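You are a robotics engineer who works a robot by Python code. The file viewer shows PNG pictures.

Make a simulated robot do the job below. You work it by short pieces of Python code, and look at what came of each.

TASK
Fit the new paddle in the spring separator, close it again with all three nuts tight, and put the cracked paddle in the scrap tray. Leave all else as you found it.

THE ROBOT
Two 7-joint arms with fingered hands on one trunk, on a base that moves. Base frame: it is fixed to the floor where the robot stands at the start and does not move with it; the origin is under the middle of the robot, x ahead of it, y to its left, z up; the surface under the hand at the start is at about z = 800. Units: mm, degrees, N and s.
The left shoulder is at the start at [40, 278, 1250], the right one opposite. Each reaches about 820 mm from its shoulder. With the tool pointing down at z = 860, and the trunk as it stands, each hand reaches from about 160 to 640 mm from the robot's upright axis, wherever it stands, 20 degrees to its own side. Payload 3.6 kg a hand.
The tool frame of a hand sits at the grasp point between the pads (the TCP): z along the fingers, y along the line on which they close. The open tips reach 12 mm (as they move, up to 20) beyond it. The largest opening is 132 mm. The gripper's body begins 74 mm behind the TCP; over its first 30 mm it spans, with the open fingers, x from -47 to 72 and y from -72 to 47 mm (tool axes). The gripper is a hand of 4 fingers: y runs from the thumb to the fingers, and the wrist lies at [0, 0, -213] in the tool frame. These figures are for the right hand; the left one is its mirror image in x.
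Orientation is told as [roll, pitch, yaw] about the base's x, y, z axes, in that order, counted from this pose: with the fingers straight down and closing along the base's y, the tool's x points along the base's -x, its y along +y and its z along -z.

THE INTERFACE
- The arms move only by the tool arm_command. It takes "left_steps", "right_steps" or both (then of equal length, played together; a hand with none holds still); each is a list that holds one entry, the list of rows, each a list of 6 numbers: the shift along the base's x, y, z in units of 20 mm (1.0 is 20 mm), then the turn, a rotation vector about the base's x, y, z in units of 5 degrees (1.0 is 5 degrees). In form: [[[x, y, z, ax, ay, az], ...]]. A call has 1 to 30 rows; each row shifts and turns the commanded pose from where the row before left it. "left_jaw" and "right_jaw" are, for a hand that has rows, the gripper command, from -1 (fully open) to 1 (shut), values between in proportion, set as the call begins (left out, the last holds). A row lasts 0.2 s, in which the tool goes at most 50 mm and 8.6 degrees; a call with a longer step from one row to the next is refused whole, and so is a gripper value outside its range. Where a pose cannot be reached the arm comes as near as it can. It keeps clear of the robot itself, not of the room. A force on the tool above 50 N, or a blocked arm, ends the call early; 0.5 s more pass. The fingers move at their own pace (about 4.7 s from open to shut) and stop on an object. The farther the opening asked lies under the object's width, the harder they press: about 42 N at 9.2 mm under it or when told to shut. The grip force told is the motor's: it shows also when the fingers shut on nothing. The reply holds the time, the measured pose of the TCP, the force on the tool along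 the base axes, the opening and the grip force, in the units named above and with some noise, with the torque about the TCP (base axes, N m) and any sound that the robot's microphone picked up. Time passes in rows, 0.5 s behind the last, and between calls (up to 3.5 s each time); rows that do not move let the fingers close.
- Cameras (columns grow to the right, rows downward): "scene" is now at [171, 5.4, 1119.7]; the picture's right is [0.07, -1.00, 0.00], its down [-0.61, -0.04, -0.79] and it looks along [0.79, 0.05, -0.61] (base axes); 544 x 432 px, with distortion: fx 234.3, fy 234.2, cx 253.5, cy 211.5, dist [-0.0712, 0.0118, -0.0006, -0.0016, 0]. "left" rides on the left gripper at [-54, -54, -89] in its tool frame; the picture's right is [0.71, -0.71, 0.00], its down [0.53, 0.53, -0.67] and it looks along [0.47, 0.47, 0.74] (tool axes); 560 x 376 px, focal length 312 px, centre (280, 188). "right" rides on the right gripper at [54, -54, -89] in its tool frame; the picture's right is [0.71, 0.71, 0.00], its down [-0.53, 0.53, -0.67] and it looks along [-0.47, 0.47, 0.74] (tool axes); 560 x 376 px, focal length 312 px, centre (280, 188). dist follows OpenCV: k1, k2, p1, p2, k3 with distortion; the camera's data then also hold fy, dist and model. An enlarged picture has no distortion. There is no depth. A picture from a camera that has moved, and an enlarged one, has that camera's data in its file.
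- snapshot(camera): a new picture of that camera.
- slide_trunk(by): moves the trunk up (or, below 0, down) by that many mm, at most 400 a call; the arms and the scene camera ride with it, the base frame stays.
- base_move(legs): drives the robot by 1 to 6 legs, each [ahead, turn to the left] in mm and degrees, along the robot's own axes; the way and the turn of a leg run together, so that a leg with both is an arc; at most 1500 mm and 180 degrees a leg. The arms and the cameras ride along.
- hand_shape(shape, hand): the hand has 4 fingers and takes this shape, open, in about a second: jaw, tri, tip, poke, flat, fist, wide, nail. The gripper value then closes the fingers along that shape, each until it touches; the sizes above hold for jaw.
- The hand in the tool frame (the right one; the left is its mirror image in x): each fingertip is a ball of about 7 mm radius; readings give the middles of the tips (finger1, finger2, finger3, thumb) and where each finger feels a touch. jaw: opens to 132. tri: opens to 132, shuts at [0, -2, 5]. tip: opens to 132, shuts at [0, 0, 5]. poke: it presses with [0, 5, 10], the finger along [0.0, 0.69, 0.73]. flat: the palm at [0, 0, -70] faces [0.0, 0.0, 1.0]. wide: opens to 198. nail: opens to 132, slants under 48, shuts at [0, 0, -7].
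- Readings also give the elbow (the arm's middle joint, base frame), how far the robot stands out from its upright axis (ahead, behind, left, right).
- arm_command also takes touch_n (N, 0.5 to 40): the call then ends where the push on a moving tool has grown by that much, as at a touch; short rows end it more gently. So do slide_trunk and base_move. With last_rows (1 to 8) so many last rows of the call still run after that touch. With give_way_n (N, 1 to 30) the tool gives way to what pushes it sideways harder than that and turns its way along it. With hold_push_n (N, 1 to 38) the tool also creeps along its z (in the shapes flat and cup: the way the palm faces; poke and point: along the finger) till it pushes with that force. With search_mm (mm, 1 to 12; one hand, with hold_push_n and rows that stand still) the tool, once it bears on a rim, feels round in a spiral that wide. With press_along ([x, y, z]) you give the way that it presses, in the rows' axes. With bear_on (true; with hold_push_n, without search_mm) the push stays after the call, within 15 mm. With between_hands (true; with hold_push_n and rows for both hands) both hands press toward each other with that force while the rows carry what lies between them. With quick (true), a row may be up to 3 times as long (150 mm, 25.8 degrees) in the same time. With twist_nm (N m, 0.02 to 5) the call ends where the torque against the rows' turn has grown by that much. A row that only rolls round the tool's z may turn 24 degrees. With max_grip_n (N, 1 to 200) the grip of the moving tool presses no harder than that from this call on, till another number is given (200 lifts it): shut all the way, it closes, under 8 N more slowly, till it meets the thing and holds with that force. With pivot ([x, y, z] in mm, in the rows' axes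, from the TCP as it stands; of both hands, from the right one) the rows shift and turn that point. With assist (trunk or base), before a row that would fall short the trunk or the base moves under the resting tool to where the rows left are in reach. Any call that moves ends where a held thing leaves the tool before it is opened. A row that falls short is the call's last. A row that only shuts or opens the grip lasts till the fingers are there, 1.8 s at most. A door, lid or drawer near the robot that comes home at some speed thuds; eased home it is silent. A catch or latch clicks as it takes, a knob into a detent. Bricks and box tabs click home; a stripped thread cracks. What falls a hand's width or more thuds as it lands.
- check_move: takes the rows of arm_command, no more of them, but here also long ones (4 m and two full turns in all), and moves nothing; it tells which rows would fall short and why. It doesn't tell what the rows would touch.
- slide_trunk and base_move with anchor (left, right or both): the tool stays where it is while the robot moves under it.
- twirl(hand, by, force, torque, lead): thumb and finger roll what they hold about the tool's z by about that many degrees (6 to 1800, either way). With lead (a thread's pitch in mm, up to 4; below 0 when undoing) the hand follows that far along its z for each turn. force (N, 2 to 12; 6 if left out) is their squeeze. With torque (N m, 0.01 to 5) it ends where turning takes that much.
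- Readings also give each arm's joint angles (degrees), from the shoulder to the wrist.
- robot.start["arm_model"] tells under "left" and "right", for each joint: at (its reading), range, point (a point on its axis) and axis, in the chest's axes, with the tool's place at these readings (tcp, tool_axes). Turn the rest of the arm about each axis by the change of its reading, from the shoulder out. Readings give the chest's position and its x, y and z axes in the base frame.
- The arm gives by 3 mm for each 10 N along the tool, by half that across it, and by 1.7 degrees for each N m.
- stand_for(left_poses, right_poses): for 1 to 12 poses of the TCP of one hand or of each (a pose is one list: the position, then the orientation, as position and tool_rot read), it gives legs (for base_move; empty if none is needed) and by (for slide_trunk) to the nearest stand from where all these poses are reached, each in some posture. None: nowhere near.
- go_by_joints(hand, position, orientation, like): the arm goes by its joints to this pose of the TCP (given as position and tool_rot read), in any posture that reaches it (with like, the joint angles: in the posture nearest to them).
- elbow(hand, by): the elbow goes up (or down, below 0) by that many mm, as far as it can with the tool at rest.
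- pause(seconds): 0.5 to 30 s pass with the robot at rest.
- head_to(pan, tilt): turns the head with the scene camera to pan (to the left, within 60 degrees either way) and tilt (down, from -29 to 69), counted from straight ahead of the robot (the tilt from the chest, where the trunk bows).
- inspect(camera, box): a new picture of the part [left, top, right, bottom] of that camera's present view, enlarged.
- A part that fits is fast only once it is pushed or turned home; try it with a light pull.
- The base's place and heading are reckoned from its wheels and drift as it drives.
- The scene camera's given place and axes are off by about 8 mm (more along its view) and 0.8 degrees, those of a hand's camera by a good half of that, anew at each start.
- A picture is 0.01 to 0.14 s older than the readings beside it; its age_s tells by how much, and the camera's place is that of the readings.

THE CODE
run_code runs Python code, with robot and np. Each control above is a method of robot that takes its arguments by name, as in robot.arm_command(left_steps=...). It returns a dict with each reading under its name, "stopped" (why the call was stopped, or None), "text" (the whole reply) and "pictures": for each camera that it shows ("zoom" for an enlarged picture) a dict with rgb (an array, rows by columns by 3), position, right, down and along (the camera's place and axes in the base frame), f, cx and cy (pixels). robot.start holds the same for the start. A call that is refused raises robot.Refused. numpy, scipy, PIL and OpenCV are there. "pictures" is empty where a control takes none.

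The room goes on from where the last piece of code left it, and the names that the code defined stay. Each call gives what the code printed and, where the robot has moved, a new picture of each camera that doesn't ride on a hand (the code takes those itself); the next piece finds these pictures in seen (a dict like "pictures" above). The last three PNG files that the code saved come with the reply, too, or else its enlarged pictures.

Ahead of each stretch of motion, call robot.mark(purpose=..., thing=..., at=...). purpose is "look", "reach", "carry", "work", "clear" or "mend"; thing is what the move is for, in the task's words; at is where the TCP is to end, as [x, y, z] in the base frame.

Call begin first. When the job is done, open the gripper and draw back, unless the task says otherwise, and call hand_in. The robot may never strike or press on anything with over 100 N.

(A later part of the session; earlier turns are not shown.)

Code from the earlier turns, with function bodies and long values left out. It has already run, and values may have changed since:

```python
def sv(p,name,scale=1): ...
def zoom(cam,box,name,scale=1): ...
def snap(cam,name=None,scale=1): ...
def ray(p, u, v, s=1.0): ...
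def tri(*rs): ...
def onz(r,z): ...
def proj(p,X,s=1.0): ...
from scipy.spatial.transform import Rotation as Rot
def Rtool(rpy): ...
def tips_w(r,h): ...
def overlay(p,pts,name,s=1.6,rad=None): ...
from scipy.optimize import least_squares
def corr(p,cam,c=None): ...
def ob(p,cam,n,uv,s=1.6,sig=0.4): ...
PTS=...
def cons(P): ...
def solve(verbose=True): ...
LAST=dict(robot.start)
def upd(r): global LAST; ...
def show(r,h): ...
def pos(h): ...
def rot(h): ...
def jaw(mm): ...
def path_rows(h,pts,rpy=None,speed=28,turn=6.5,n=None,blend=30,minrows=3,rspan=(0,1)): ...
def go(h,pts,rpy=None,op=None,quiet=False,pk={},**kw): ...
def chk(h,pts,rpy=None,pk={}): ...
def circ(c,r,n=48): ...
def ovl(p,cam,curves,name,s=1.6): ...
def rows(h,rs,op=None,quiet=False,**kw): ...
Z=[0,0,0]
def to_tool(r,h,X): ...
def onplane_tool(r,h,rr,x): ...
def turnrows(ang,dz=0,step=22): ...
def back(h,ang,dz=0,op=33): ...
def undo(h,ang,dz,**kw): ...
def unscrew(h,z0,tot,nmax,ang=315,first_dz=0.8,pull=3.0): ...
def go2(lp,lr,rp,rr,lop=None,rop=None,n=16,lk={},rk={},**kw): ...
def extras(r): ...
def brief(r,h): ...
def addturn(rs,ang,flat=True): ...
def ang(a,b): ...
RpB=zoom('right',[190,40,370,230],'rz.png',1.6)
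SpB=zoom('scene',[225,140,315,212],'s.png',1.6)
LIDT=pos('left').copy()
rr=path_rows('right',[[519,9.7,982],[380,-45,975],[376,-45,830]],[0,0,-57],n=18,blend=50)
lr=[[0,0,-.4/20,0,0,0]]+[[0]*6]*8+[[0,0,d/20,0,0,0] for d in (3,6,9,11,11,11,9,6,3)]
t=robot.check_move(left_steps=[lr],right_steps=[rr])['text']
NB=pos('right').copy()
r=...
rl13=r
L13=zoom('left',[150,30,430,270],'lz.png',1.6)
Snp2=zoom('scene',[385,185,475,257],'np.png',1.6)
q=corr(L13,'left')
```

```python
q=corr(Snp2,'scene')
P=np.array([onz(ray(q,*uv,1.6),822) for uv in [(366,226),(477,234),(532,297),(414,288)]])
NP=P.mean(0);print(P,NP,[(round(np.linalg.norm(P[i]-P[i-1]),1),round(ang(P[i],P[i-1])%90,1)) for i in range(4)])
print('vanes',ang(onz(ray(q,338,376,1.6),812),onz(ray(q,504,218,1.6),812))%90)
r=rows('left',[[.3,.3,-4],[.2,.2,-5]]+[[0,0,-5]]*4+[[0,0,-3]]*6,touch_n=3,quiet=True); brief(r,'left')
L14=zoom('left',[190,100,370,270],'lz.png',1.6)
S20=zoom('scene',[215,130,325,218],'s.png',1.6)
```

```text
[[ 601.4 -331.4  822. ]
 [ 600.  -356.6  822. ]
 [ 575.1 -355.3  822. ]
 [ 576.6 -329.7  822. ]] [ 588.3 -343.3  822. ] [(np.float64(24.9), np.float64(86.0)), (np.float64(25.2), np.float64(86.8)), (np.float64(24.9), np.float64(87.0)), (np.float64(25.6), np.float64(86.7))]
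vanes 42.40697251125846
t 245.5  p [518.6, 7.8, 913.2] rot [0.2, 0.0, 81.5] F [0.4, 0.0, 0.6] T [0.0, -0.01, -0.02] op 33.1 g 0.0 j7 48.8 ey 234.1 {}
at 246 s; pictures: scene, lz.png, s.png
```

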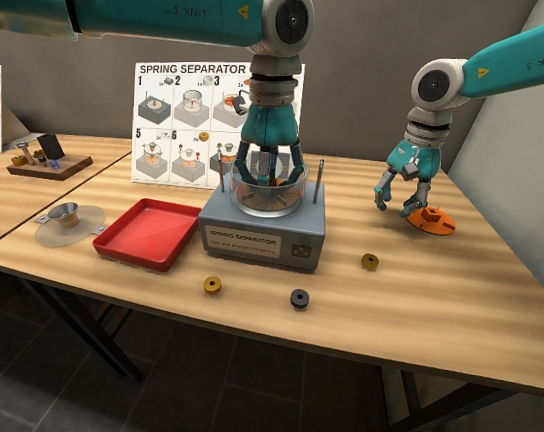

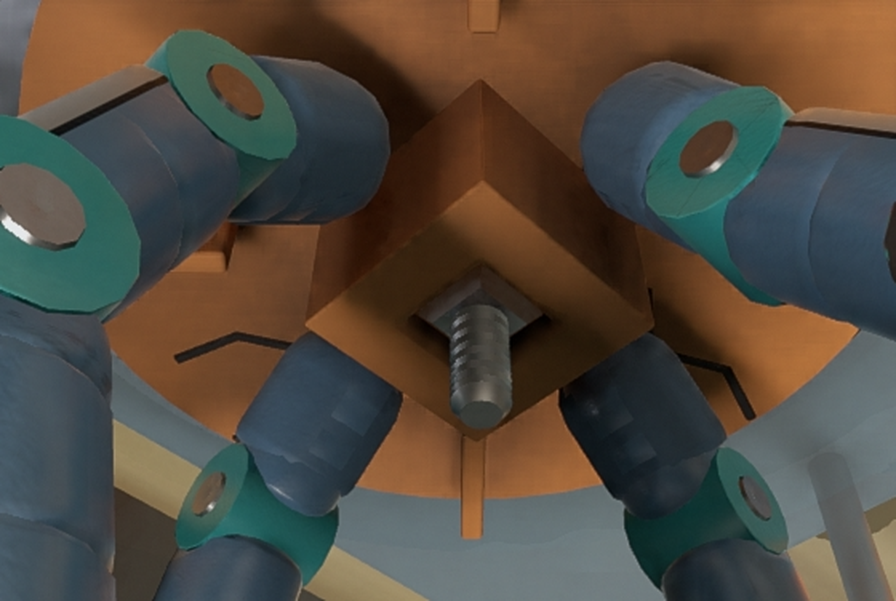

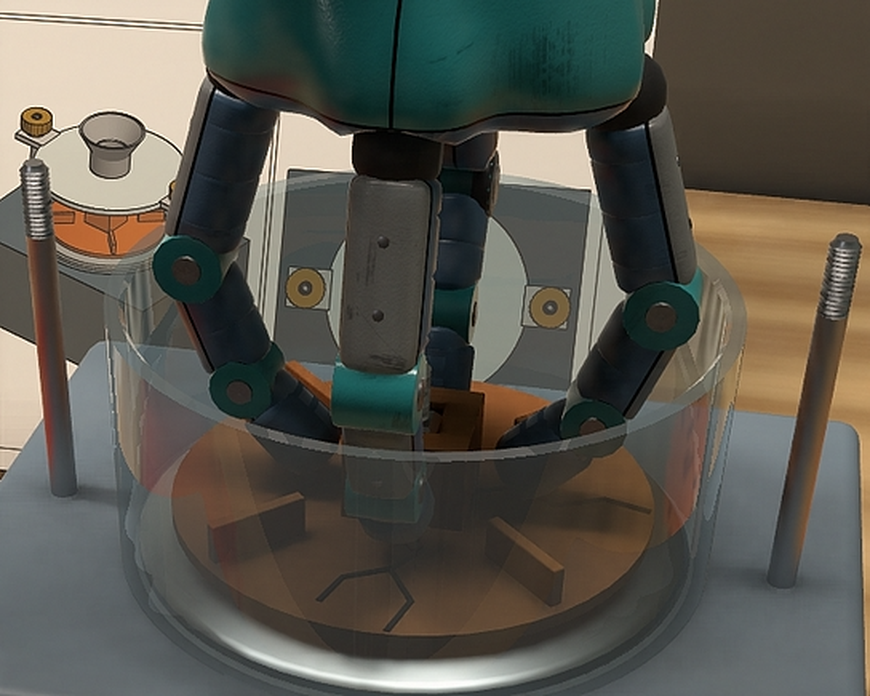

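```python
r=rows('left',[Z,Z,Z,Z],op=0,max_grip_n=18,quiet=True); brief(r,'left')
robot.mark(purpose='carry',thing='cracked paddle',at=[496,222,823])
r=rows('left',[[0,0,1.5],[0,0,3]]+[[0,0,5]]*7,touch_n=6,quiet=True); brief(r,'left')
L15=snap('left','l.png',1.6)
S21=zoom('scene',[215,130,325,218],'s.png',1.6)
```

```text
t 247.3  p [518.8, 7.9, 913.5] rot [0.2, 0.0, 81.5] F [-0.08, -0.1, 0.23] T [0.03, 0.03, -0.03] op 21.7 g 17.6 j7 48.8 ey 234.1 {}
t 249.6  p [518.9, 9.2, 953.7] rot [0.2, 0.0, 81.5] F [-0.2, 0.0, 0.1] T [-0.02, -0.02, 0.0] op 21.7 g 17.8 j7 50.7 ey 241.3 {}
at 250 s; pictures: scene, l.png, s.png
```

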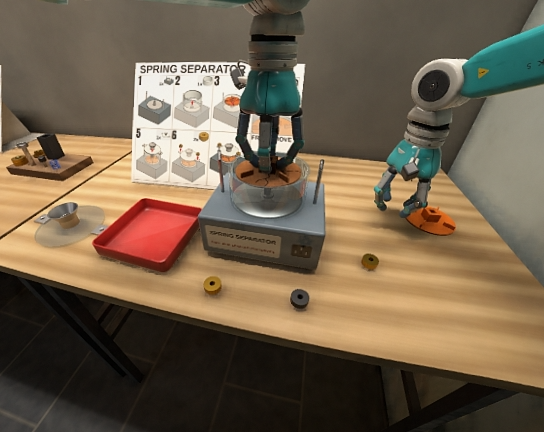

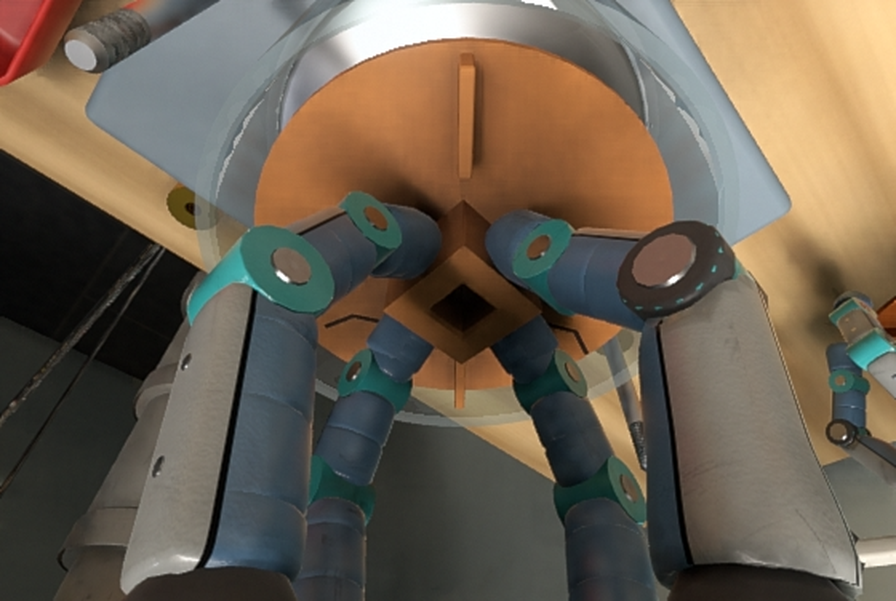

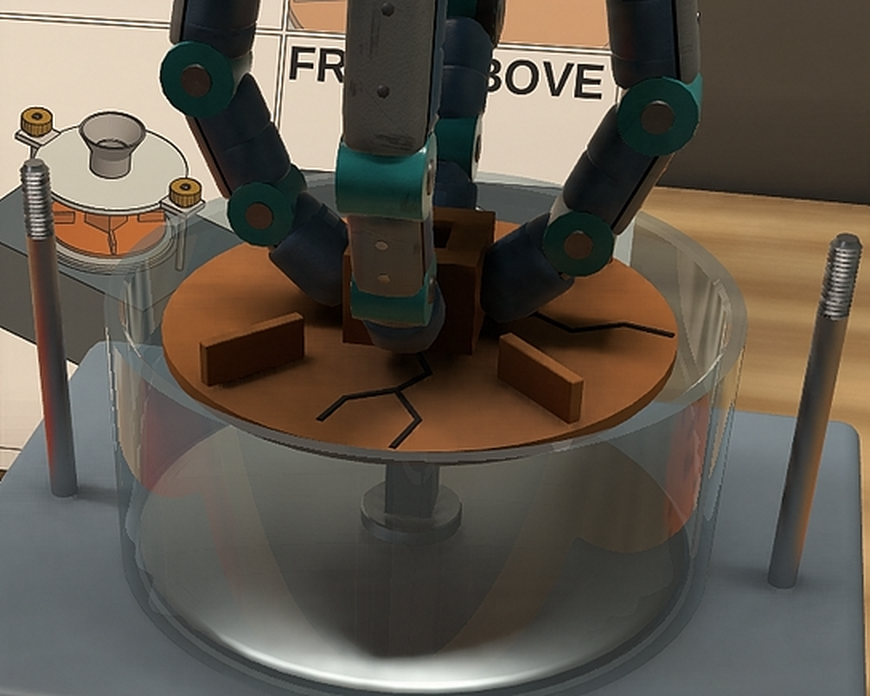

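```python
AM=robot.start['arm_model']
def fk(h,qd):
    m=AM[h]; R=np.eye(3); t=np.zeros(3); pts=[]
    for i in range(7):
        p=np.array(m['point'][i]);a=np.array(m['axis'][i]);a=a/np.linalg.norm(a)
        pts.append(R@p+t)
        Ri=Rot.from_rotvec(a*np.radians(qd[i]-m['at'][i])).as_matrix()
        t=t+R@(p-Ri@p); R=R@Ri
    C=np.array(LAST['chest axes']).T; c=np.array(LAST['chest position'])
    return C@(R@np.array(m['tcp'])+t)+c, C@R@np.array(m['tool_axes']).T, C@pts[3]+c
def ik(h,p,rpy,j3):
    q0=np.array(LAST[h+'_joint angles'])
    off=pos(h)-fk(h,q0)[0]
    def f(q):
        X,R,_=fk(h,q); return np.r_[X+off-p,np.degrees(Rot.from_matrix(R@Rtool(rpy).T).as_rotvec())*3,q[2]-j3]
    o=least_squares(f,q0); return o.x,fk(h,o.x)[2],np.linalg.norm(o.fun)
print(LAST['right_joint angles'],LAST['right_elbow'],fk('right',LAST['right_joint angles'])[::2])
for p in ([588,-343,850],[588,-343,820],[585,-320,870],[575,-260,900],[560,-200,950],[545,-150,1000]):
    print(p,ik('right',p,[0,0,-93],LAST['right_joint angles'][2]))
chk('right',[[588.3,-343.3,850],[588.3,-343.3,820]],[0,0,-93])
S=snap('scene')
Tz=zoom('scene',[85,185,215,289],'tray.png',1.6)
```

```text
[74.2, 34.5, -93.1, 54.6, -83.6, 64.4, -157.9] [335.8, -367.4, 1184.9] (array([ 569.3, -244.4,  852.8]), array([ 336.1, -365.3, 1187.2]))
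[588, -343, 850] (array([  71.9,   38.3,  -93.1,   42.3,  -77.2,   64.9, -161. ]), array([ 327.5, -387.8, 1182.6]), np.float64(5.818115410928737e-13))
[588, -343, 820] (array([  69.2,   33.5,  -93.1,   34.1,  -76.1,   63.4, -165.2]), array([ 327.8, -368.1, 1159.2]), np.float64(1.5299136044593675e-11))
[585, -320, 870] (array([  74.3,   40.1,  -93.1,   49.4,  -78.8,   66. , -155. ]), array([ 329. , -392.5, 1198.6]), np.float64(7.019209901255718e-10))
[575, -260, 900] (array([  78.7,   39.6,  -93.1,   59.2,  -80.9,   67.9, -143.6]), array([ 335.6, -383.5, 1220.5]), np.float64(7.65651448662066e-13))
[560, -200, 950] (array([  85.3,   38.8,  -93.1,   67.7,  -80.1,   71.3, -133.3]), array([ 342.5, -368.6, 1253.8]), np.float64(3.3388104748265376e-13))
[545, -150, 1000] (array([  92.1,   36.9,  -93.1,   71.9,  -77. ,   74.5, -126.3]), array([ 346.6, -347.6, 1286.8]), np.float64(1.8604102006598925e-12))
every row is in reach
right fingertips at the last pose, as now bent (base frame): [[590.0, -317.0, 816.0], [614.0, -346.0, 816.0], [587.0, -371.0, 816.0], [562.0, -343.0, 816.0]]
at 250 s; pictures: scene, tray.png
```

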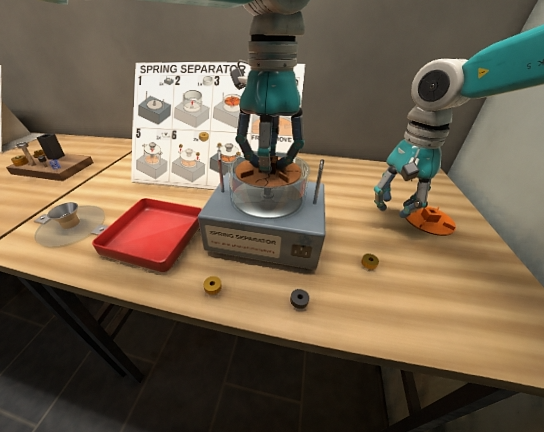

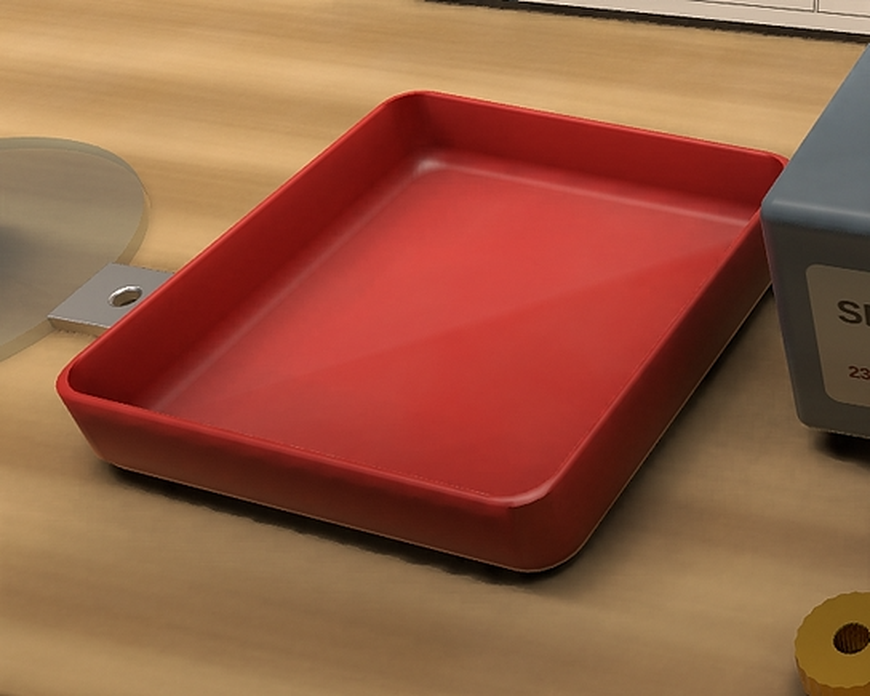

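```python
q=corr(Tz,'scene'); TP=np.array([onz(ray(q,*uv,1.6),826) for uv in [(45,385),(405,86),(800,157),(538,512)]]); TC=TP.mean(0); print(TP,TC)
p=pos('left')
r=go2([[p[0],p[1],1008],[TC[0],TC[1],1005],[TC[0],TC[1],836]],[0,0,81.6],[[588.3,-343.3,856],[588.3,-343.3,846]],[0,0,-93],n=20,lk=dict(blend=28),rk=dict(blend=10))
if not r['stopped'] and not extras(r):
    r=rows('left',[[0,0,-3]]*2+[[0,0,-1.5]]*10,touch_n=2.5,quiet=True); brief(r,'left')
r21=r
R21=zoom('right',[150,30,430,270],'rz.png',1.6)
Tz=zoom('scene',[85,185,215,289],'tray.png',1.6)
S22=zoom('scene',[235,160,300,212],'s.png',1.6)
```

```text
[[442.3 312.9 826. ]
 [588.1 282.5 826. ]
 [558.  137.4 826. ]
 [410.2 165.4 826. ]] [499.7 224.5 826. ]
t 253.9  p [498.7, 224.4, 835.3] rot [-0.2, 0.0, 81.5] F [1.3, -0.3, -0.4] T [-0.01, 0.02, 0.01] op 21.7 g 17.8 j7 40.6 ey 414.3 {}
t 253.9  p [588.7, -344.5, 845.8] rot [-0.1, -0.1, -93.2] F [0.4, -0.3, -0.6] T [0.02, 0.01, -0.03] op 40.4 g 0.1 j7 -161.0 ey -389.0 {}
t 256.3 stopped in row 10 (left hand): the force on the tool changed by as much as was asked; the  p [499.4, 224.3, 822.0] rot [-0.2, 0.0, 81.5] F [-1.5, -0.2, 0.4] T [0.0, -0.04, 0.0] op 21.7 g 17.9 j7 39.8 ey 411.5 {}
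at 256 s; pictures: scene, rz.png, tray.png, s.png
```

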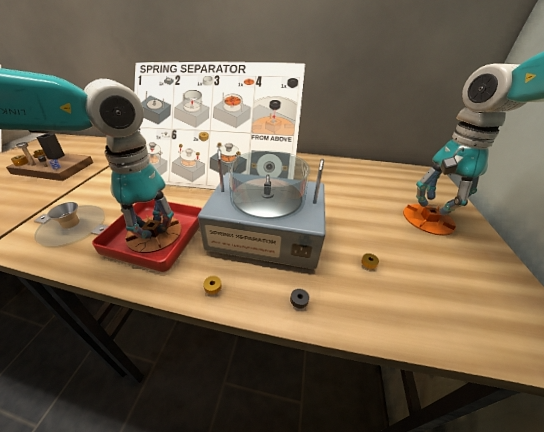

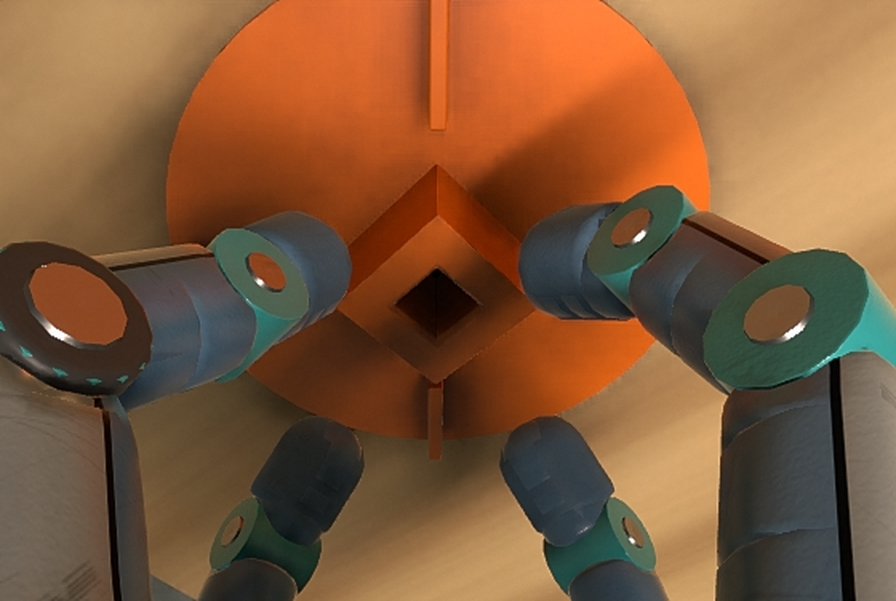

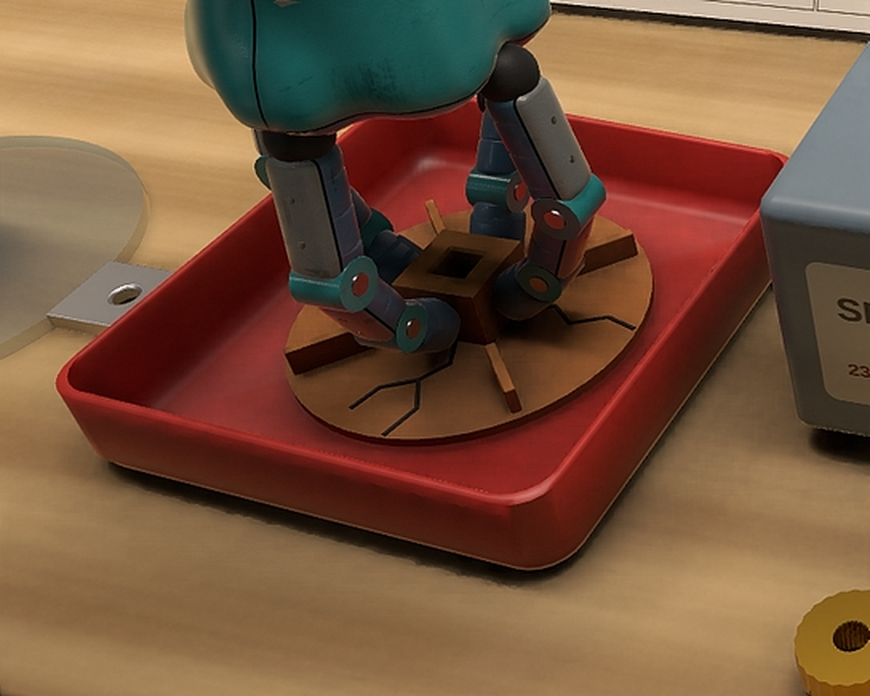

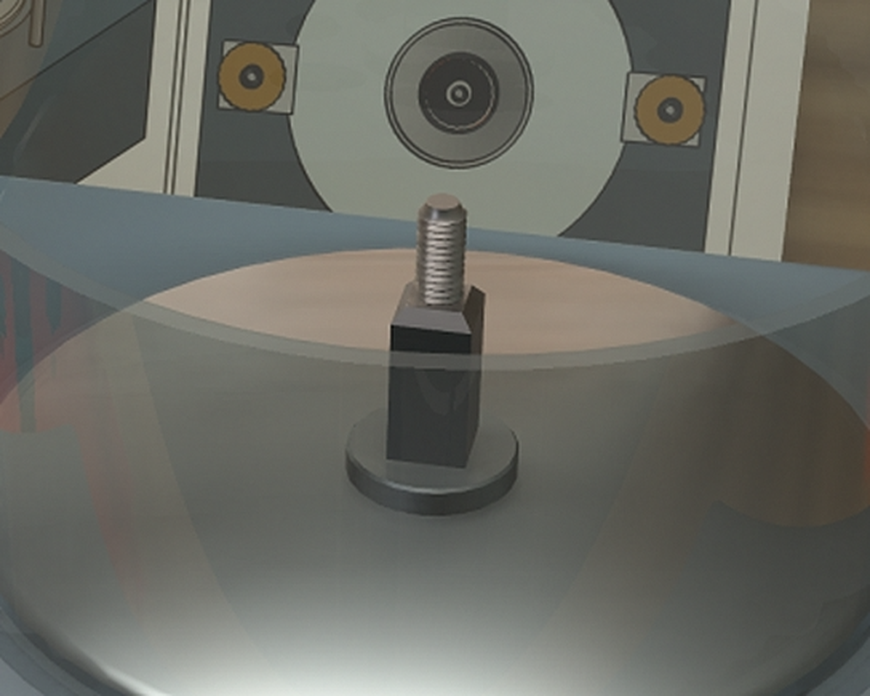

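```python
q=corr(R21,'right'); H=np.mean([onz(ray(q,*uv,1.6),822) for uv in [(437,216),(435,385)]],0); print(H,pos('right'),ang(onz(ray(q,439,5,1.6),812),onz(ray(q,435,458,1.6),812)))
d=H-pos('right')
robot.mark(purpose='clear',thing='cracked paddle',at=[512.5,412.7,872])
r=rows('left',[[0,0,-.3],Z,Z],op=68,quiet=True); brief(r,'left')
robot.mark(purpose='reach',thing='new paddle',at=[H[0],H[1],820.5])
p=pos('left'); pr=pos('right')
r=go2([[p[0],p[1],880],[512.5,412.7,885],[512.5,412.7,868]],[0,0,66.6],[[pr[0]+d[0],pr[1]+d[1],838],[pr[0]+d[0],pr[1]+d[1],821]],[0,0,-93.3],n=12,lk=dict(blend=25),rk=dict(blend=3))
R22=zoom('right',[190,100,370,270],'rz.png',1.6)
Snp3=zoom('scene',[385,180,475,252],'np.png',1.6)
```

```text
[ 587. -344.  822.] [ 588.5 -344.2  845.7] 132.05492632088905
t 258.1  p [498.5, 224.4, 821.5] rot [-0.2, 0.0, 81.5] F [-0.56, 0.21, -0.03] T [-0.01, -0.01, 0.0] op 67.6 g 0.1 j7 39.8 ey 411.5 {}
t 260.9  p [514.7, 411.1, 868.8] rot [0.3, -0.1, 66.7] F [0.4, -0.3, -0.2] T [0.01, -0.03, -0.01] op 67.7 g 0.0 j7 0.8 ey 496.5 {}
t 260.9  p [586.1, -344.3, 821.8] rot [0.0, 0.0, -93.2] F [0.0, -0.2, -0.4] T [-0.01, -0.02, 0.0] op 40.4 g 0.0 j7 -163.7 ey -378.7 {}
at 261 s; pictures: scene, rz.png, np.png
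```

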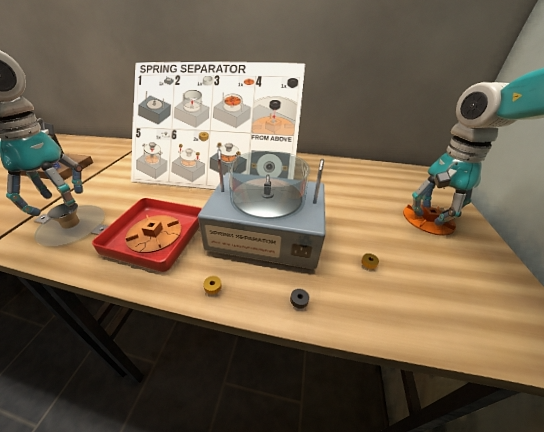

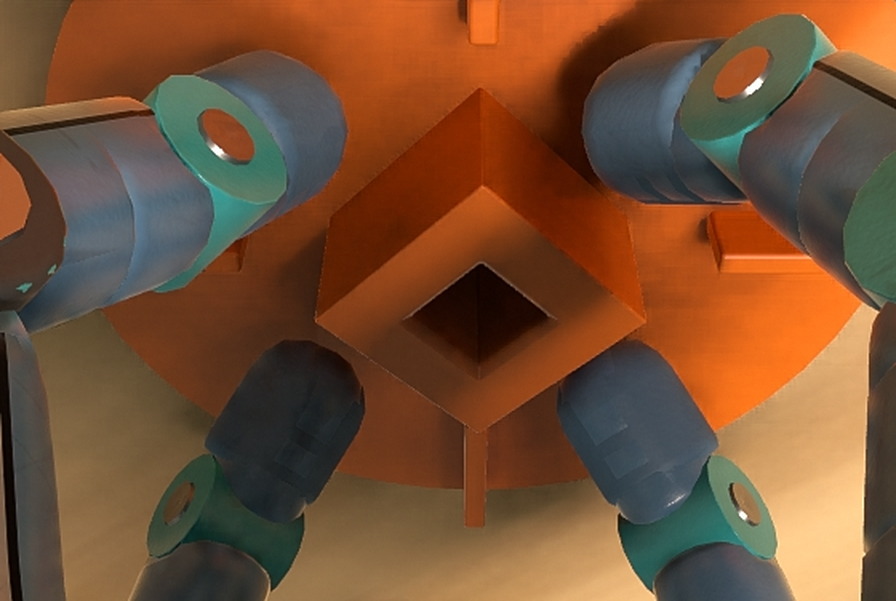

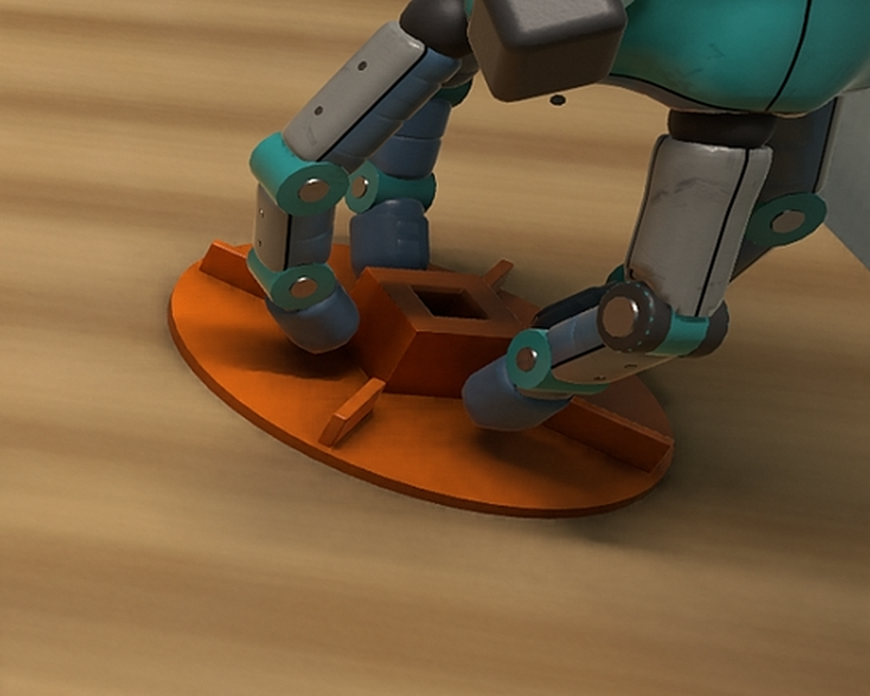

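```python
r=rows('right',[[1.4,1.2,-.6],Z,Z,Z,Z],op=0,max_grip_n=18)
R23=zoom('right',[190,100,370,270],'rz0.png',1.6)
robot.mark(purpose='carry',thing='new paddle',at=[519,9.3,914])
if 19<r['right_opening']<28:
    p=pos('right')
    r=go('right',[[p[0],p[1],850],[548,-165,1000],[519,9.3,1008],[519,9.3,975]],[0,0,-98.5],pk=dict(n=22,blend=25),quiet=True); brief(r,'right')
R24=snap('right','r.png',1.6); r24=r
S23=zoom('scene',[215,120,335,216],'s.png',1.6)
```

```text
t 262.4 stopped: None
   right_position [587.9, -343.0, 822.3]
   right_tool_rot [0.0, 0.0, -93.2]
   right_force [-0.1, -0.6, 0.5]
   right_mean force [0.35, -0.19, 0.25]
   right_wrist_torque [-0.01, 0.02, 0.0]
   right_opening 23.2
   right_grip_force 15.6
   right_fingertips [[15.7, 0.0, 5.0], [0.6, 18.4, 4.6], [-17.2, 0.2, 5.1], [0.4, -16.2, 3.7]]
   right_touch [[11.3, 0.1, 4.2], [0.6, 13.7, 4.7], [-14.6, 0.1, 5.1], [0.2, -12.1, 3.3]]
   right_joint angles [68.4, 33.8, -90.0, 34.9, -79.3, 64.4, -164.3]
   right_elbow [326.3, -369.7, 1158.7]
  * right joints allow a turn about the tool's z of [340.0, 0.0]
t 267.3  p [519.6, 10.6, 974.4] rot [-0.1, -0.2, -98.6] F [-0.1, -0.1, 0.5] T [0.0, 0.0, 0.0] op 22.8 g 17.9 j7 -112.4 ey -217.9 {}
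at 267 s; pictures: scene, rz0.png, r.png, s.png
```

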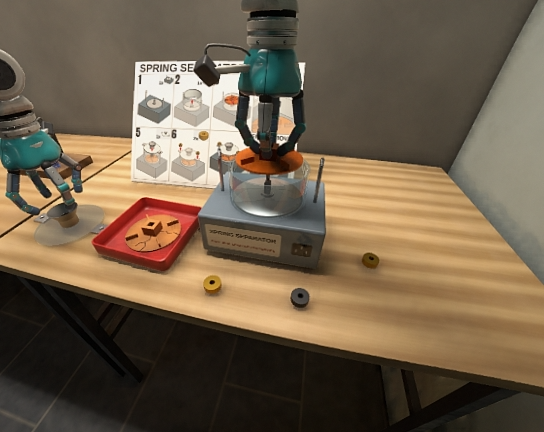

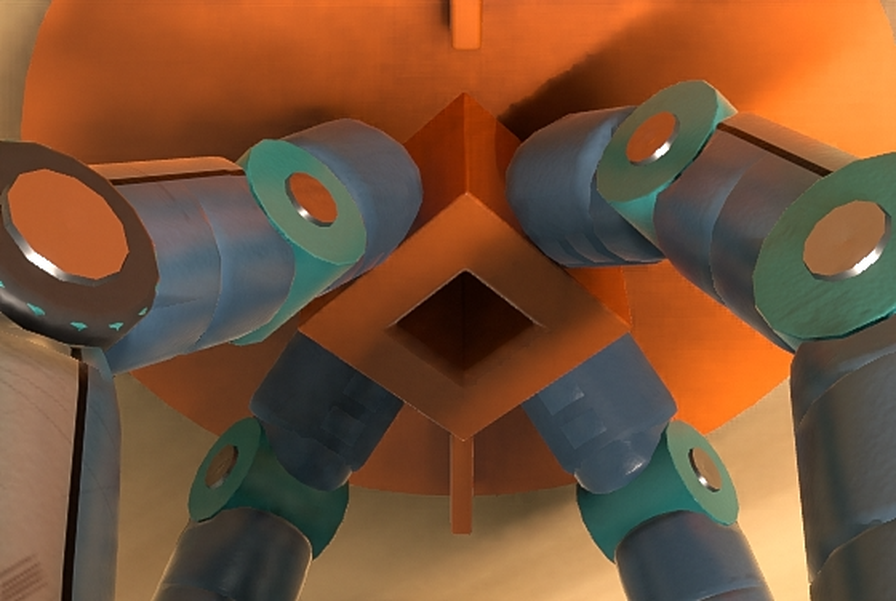

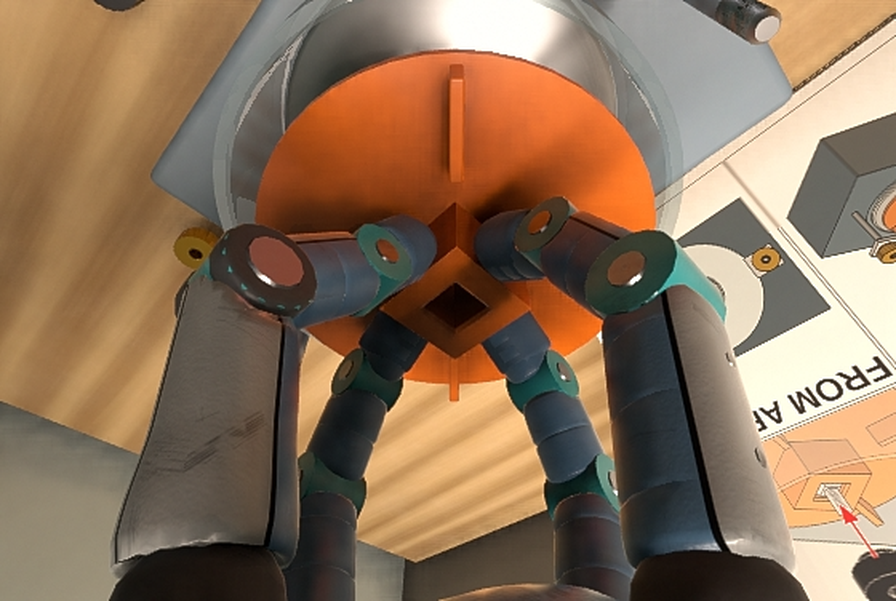

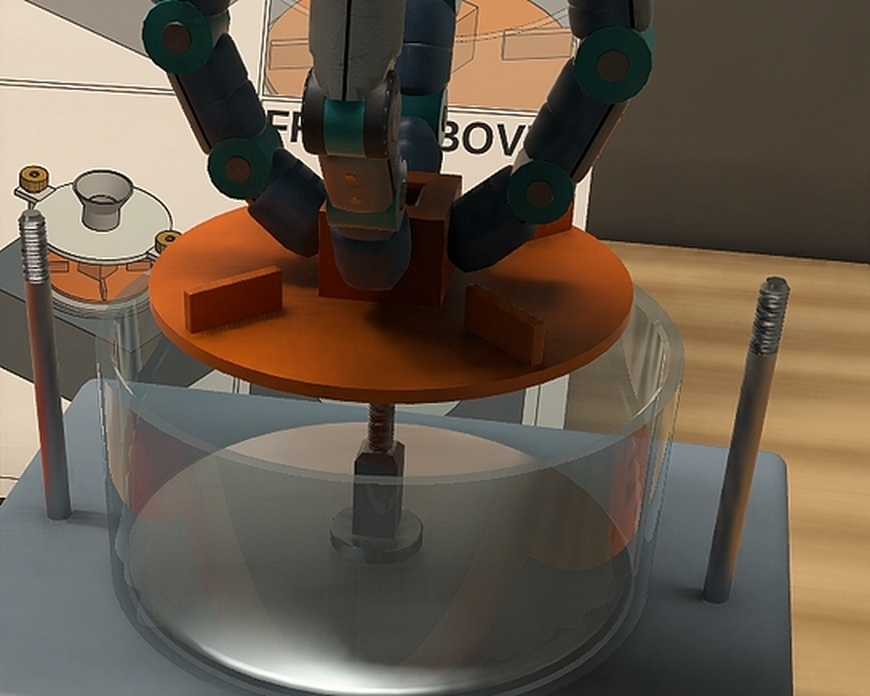

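```python
q=corr(R24,'right'); pl=onz(ray(q,767,28,1.6),964.2); p=pos('right')
shaft=pl+(PTS['black']-PTS['nutL']); hub=(onz(ray(q,456,246,1.6),p[2]+1)+onz(ray(q,454,359,1.6),p[2]+1))/2
print(pl,shaft,hub,p,ang(onz(ray(q,457,66,1.6),p[2]-9),onz(ray(q,454,400,1.6),p[2]-9))%90)
qs=corr(S23,'scene'); a=onz(ray(qs,149,275,1.6),p[2]-17);b=onz(ray(qs,634,290,1.6),p[2]-17); print((a+b)/2,onz(ray(qs,378,528,1.6),894))
d=shaft-hub; print(d)
```

```text
[529.1  89.2 964.2] [517.3  10.2 929.6] [519.2  10.  975.4] [519.6  10.6 974.4] 36.49782623900103
[514.7   8.5 957.4] [517.1   8.7 894. ]
[ -1.8   0.3 -45.8]
at 267 s; pictures: none, as the robot has not moved
```

```python
r=rows('right',[[-.5,0,-5],[-.5,0,-5],[0,0,-5],[0,0,-5]]+[[0,0,-3]]*10+[[0,0,-2]]*9,touch_n=4)
R25=zoom('right',[190,100,370,270],'rz.png',1.6)
S24=zoom('scene',[215,130,325,218],'s.png',1.6)
```

```text
t 272.1 stopped: stopped in row 22 (right hand): the force on the tool changed by as much as was asked; the commanded pose now lies on the row's line, as far along as the tool got
   right_position [518.1, 9.4, 914.0]
   right_tool_rot [0.0, -0.2, -98.6]
   right_force [0.2, 0.3, 1.1]
   right_wrist_torque [-0.01, -0.02, -0.02]
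   right_opening 22.7
   right_grip_force 17.8
   right_fingertips [[15.8, -0.1, 4.7], [-0.1, 18.6, 3.9], [-16.9, -0.4, 5.3], [0.4, -16.2, 3.7]]
   right_touch [[11.7, 0.2, 5.1], [0.8, 14.1, 4.1], [-14.3, 0.2, 5.4], [0.1, -12.4, 4.1]]
   right_joint angles [87.5, 7.9, -92.3, 49.6, -81.9, 72.3, -114.0]
   right_elbow [342.8, -205.9, 1213.3]
  * right joints allow a turn about the tool's z of [290.0, -50.0]
  * stopped in row 22 (right hand) the force on the tool changed by as much as was asked; the commanded pose now lies on the row's line, as far along as the tool got
at 272 s; pictures: scene, rz.png, s.png
```

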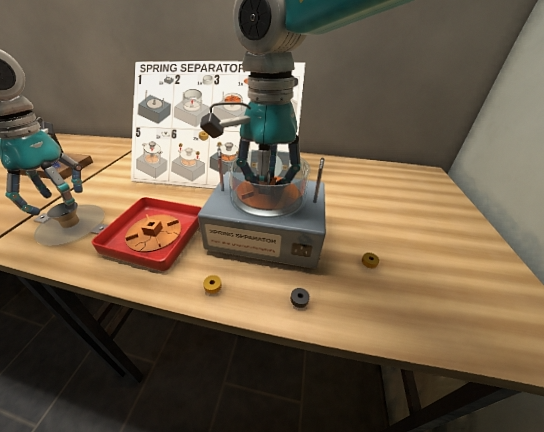

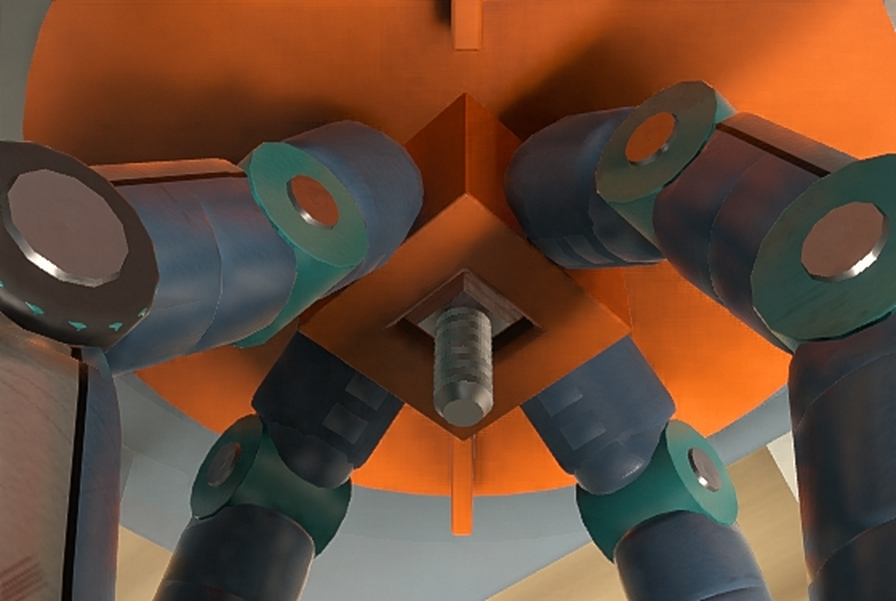

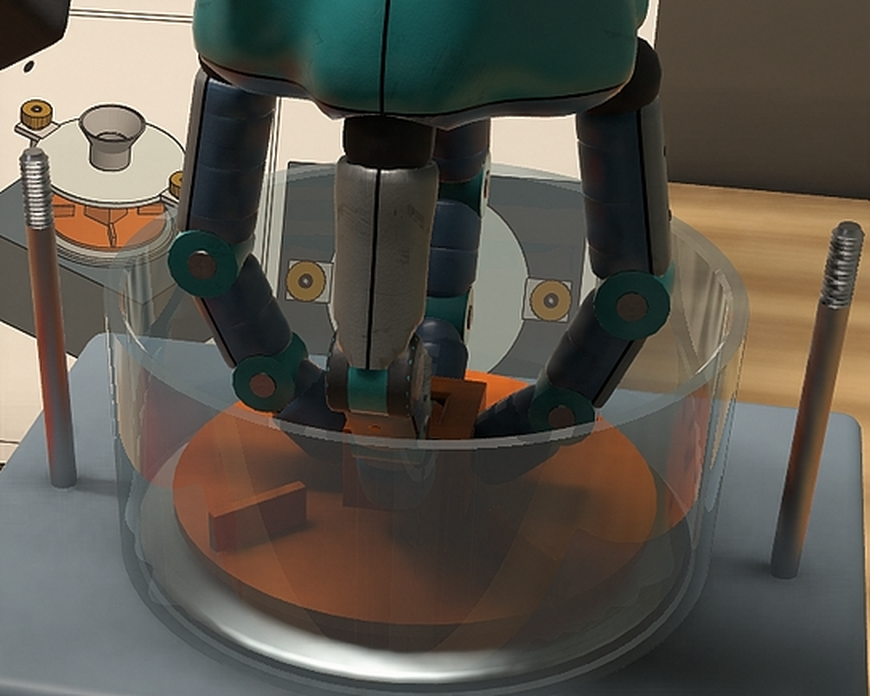

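```python
robot.mark(purpose='clear',thing='new paddle',at=[518,9,980])
r=rows('right',[Z,Z],op=33,quiet=True); brief(r,'right'); p=pos('right')
robot.mark(purpose='reach',thing='black paddle nut',at=[376,-44.5,815.5])
r=go('right',[[p[0],p[1],985],[380,-45,975],[376,-44.7,836]],[0,0,-57],pk=dict(n=20,blend=35,rspan=(.2,.85)),quiet=True); brief(r,'right')
R26=zoom('right',[190,60,370,230],'rz.png',1.6)
```

```text
t 273.6  p [518.0, 9.5, 913.6] rot [-0.1, -0.2, -98.6] F [-0.05, 0.25, 0.92] T [0.0, 0.0, -0.02] op 32.7 g 0.0 j7 -113.9 ey -205.9 {}
t 277.9  p [376.3, -44.4, 836.9] rot [-0.4, 0.1, -56.9] F [-0.5, 0.5, -0.3] T [0.01, 0.0, 0.01] op 32.2 g 0.0 j7 -122.9 ey -295.1 {}
at 278 s; pictures: scene, rz.png
```

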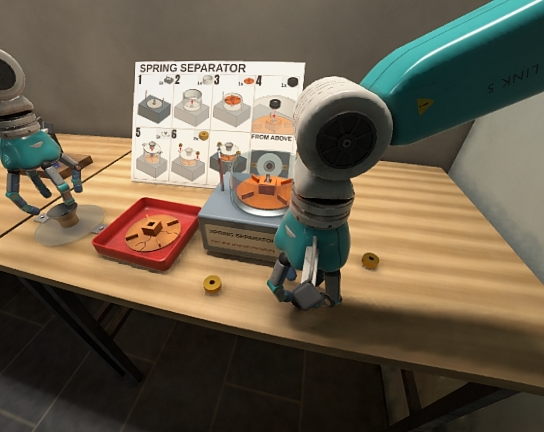

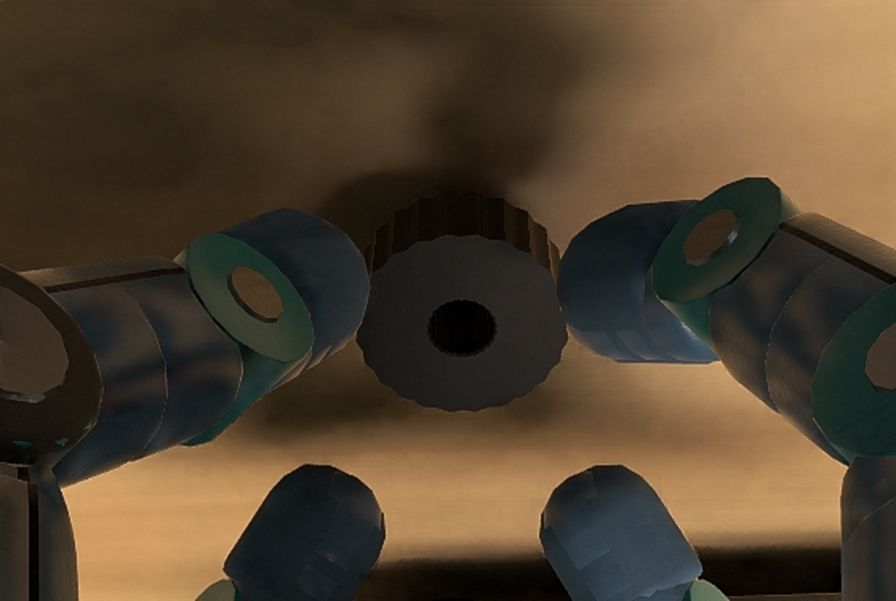

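```python
q=corr(R26,'right'); X=onz(ray(q,462,328,1.6),815.5); d=X-pos('right'); print(X,d)
r=rows('right',[[d[0]*.4,d[1]*.4,-4]]*2+[[0,0,-4.5]]*2+[[0,0,-3.5]],touch_n=4,quiet=True); brief(r,'right')
if not r['stopped']:
    r=rows('right',[Z,Z,Z,Z],op=0,max_grip_n=20,quiet=True); brief(r,'right'); print(r['right_touch'])
    robot.mark(purpose='carry',thing='black paddle nut',at=[519,9.5,934])
    p=pos('right')
    if 19<r['right_opening']<28:
        r=go('right',[[p[0]+2,p[1],980],[519,9.5,985],[519,9.5,952]],[0,0,-56],pk=dict(n=18,blend=45),quiet=True); brief(r,'right')
R27=zoom('right',[190,40,370,230],'rz.png',1.6); S25=zoom('scene',[225,140,315,212],'s.png',1.6)
```

```text
[373.4 -45.1 815.5] [ -2.9  -0.7 -21.4]
t 279.4  p [373.0, -45.5, 815.9] rot [-0.2, 0.1, -56.9] F [0.4, 0.8, 0.8] T [-0.01, -0.03, 0.0] op 32.2 g 0.2 j7 -122.9 ey -291.6 {}
t 280.9  p [373.0, -45.6, 815.9] rot [-0.2, 0.1, -56.9] F [0.1, 0.07, 0.34] T [-0.01, -0.04, 0.01] op 21.3 g 20.4 j7 -122.8 ey -291.6 {}
[[13.1, -0.3, 5.7], [0.0, 13.9, 4.7], [-12.9, -0.2, 4.8], [-0.6, -13.3, 4.2]]
t 284.8  p [520.8, 9.6, 952.6] rot [0.3, -0.2, -56.0] F [0.1, -0.7, 0.3] T [0.01, 0.02, -0.01] op 21.3 g 19.7 j7 -154.9 ey -214.7 {}
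at 285 s; pictures: scene, rz.png, s.png
```

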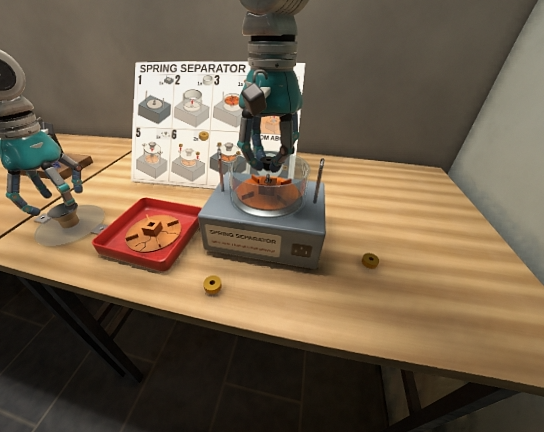

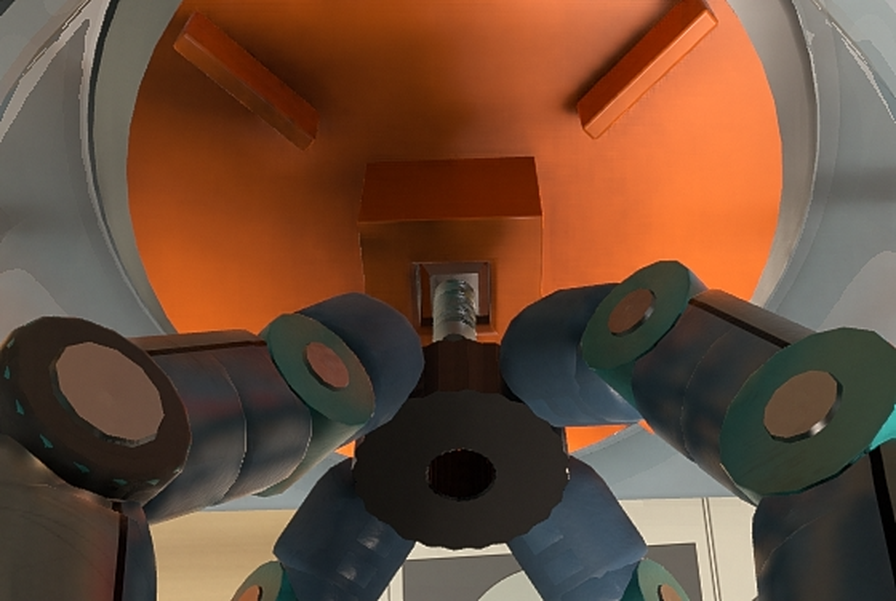

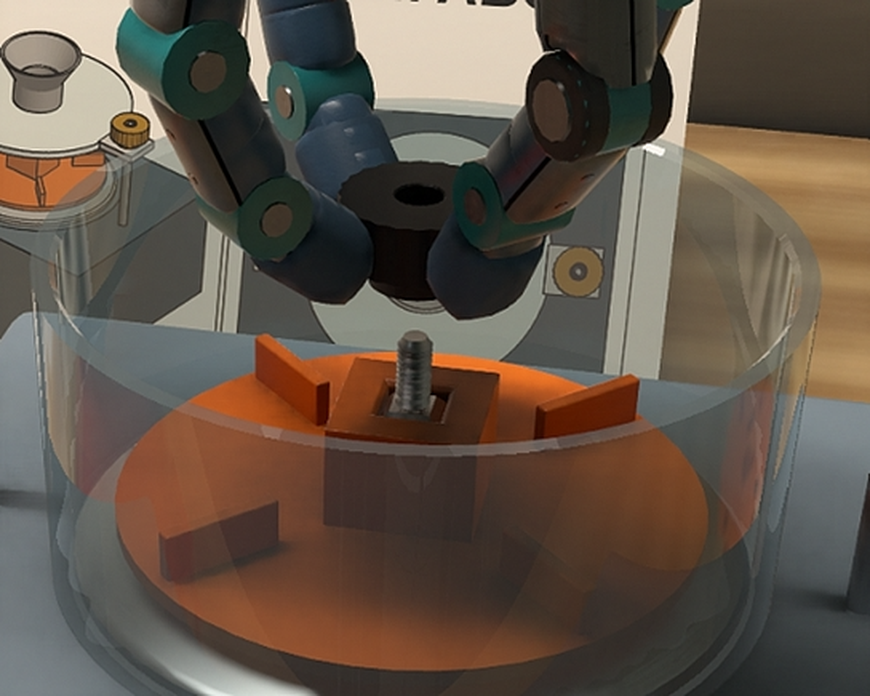

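```python
def nutpos(p,cam,ul,ur,v,s=1.6):
    # top face centre from its apparent width (26 mm)
    q=corr(p,cam); depth=25.9*q['f']*s/(ur-ul); o,d=ray(q,(ul+ur)/2,v,s); return o+d*depth/(d@q['along'])
for pic,spic,nv,sv_,hv in [(RpB,SpB,(462,457),(417,200),(449,212)),(R27,S25,(461,474),(419,194),(450,218))]:
    q=corr(pic,'right'); qs=corr(spic,'scene')
    N,e=tri(ray(q,*nv,1.6),ray(qs,*sv_,1.6)); 
    h=onz(ray(q,*hv,1.6),915)+12.8*np.array([np.cos(-.147),np.sin(-.147),0])
    zt=q['position'][2]-89-4
    print(N,e,h,onz(ray(q,*nv,1.6),955 if pic is RpB else 952.6))
for spic,tip,nv,z in [(SpB,(415,347),(417,200),955),(S25,(415,335),(419,194),952.6)]:
    qs=corr(spic,'scene'); print(onz(ray(qs,*tip,1.6),927.5),onz(ray(qs,*nv,1.6),z))
```

```text
[514.9   9.4 956.9] [0.2, 0.2] [517.6   7.9 915. ] [516.6   8.8 955. ]
[516.9   9.9 954.5] [0.6, 0.6] [517.1   9.4 915. ] [518.3  10.1 952.6]
[520.3   9.  927.5] [518.8   9.6 955. ]
[520.4   9.1 927.5] [521.3   9.4 952.6]
at 285 s; pictures: none, as the robot has not moved
```

```python
r=rows('right',[[-.8,-.15,-2]]*2+[[0,0,-1.5]]*14,touch_n=3,quiet=True); brief(r,'right')
R28=zoom('right',[190,100,370,270],'rz.png',1.6); S26=zoom('scene',[225,140,315,212],'s.png',1.6)
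```

```text
t 288.1 stopped in row 14 (right hand): the force on the tool changed by as much as was asked; the p [516.8, 9.5, 935.1] rot [0.4, 0.0, -55.9] F [0.8, -0.4, 1.2] T [0.01, 0.0, 0.0] op 21.0 g 19.7 j7 -154.9 ey -214.8 {}
at 288 s; pictures: scene, rz.png, s.png
```

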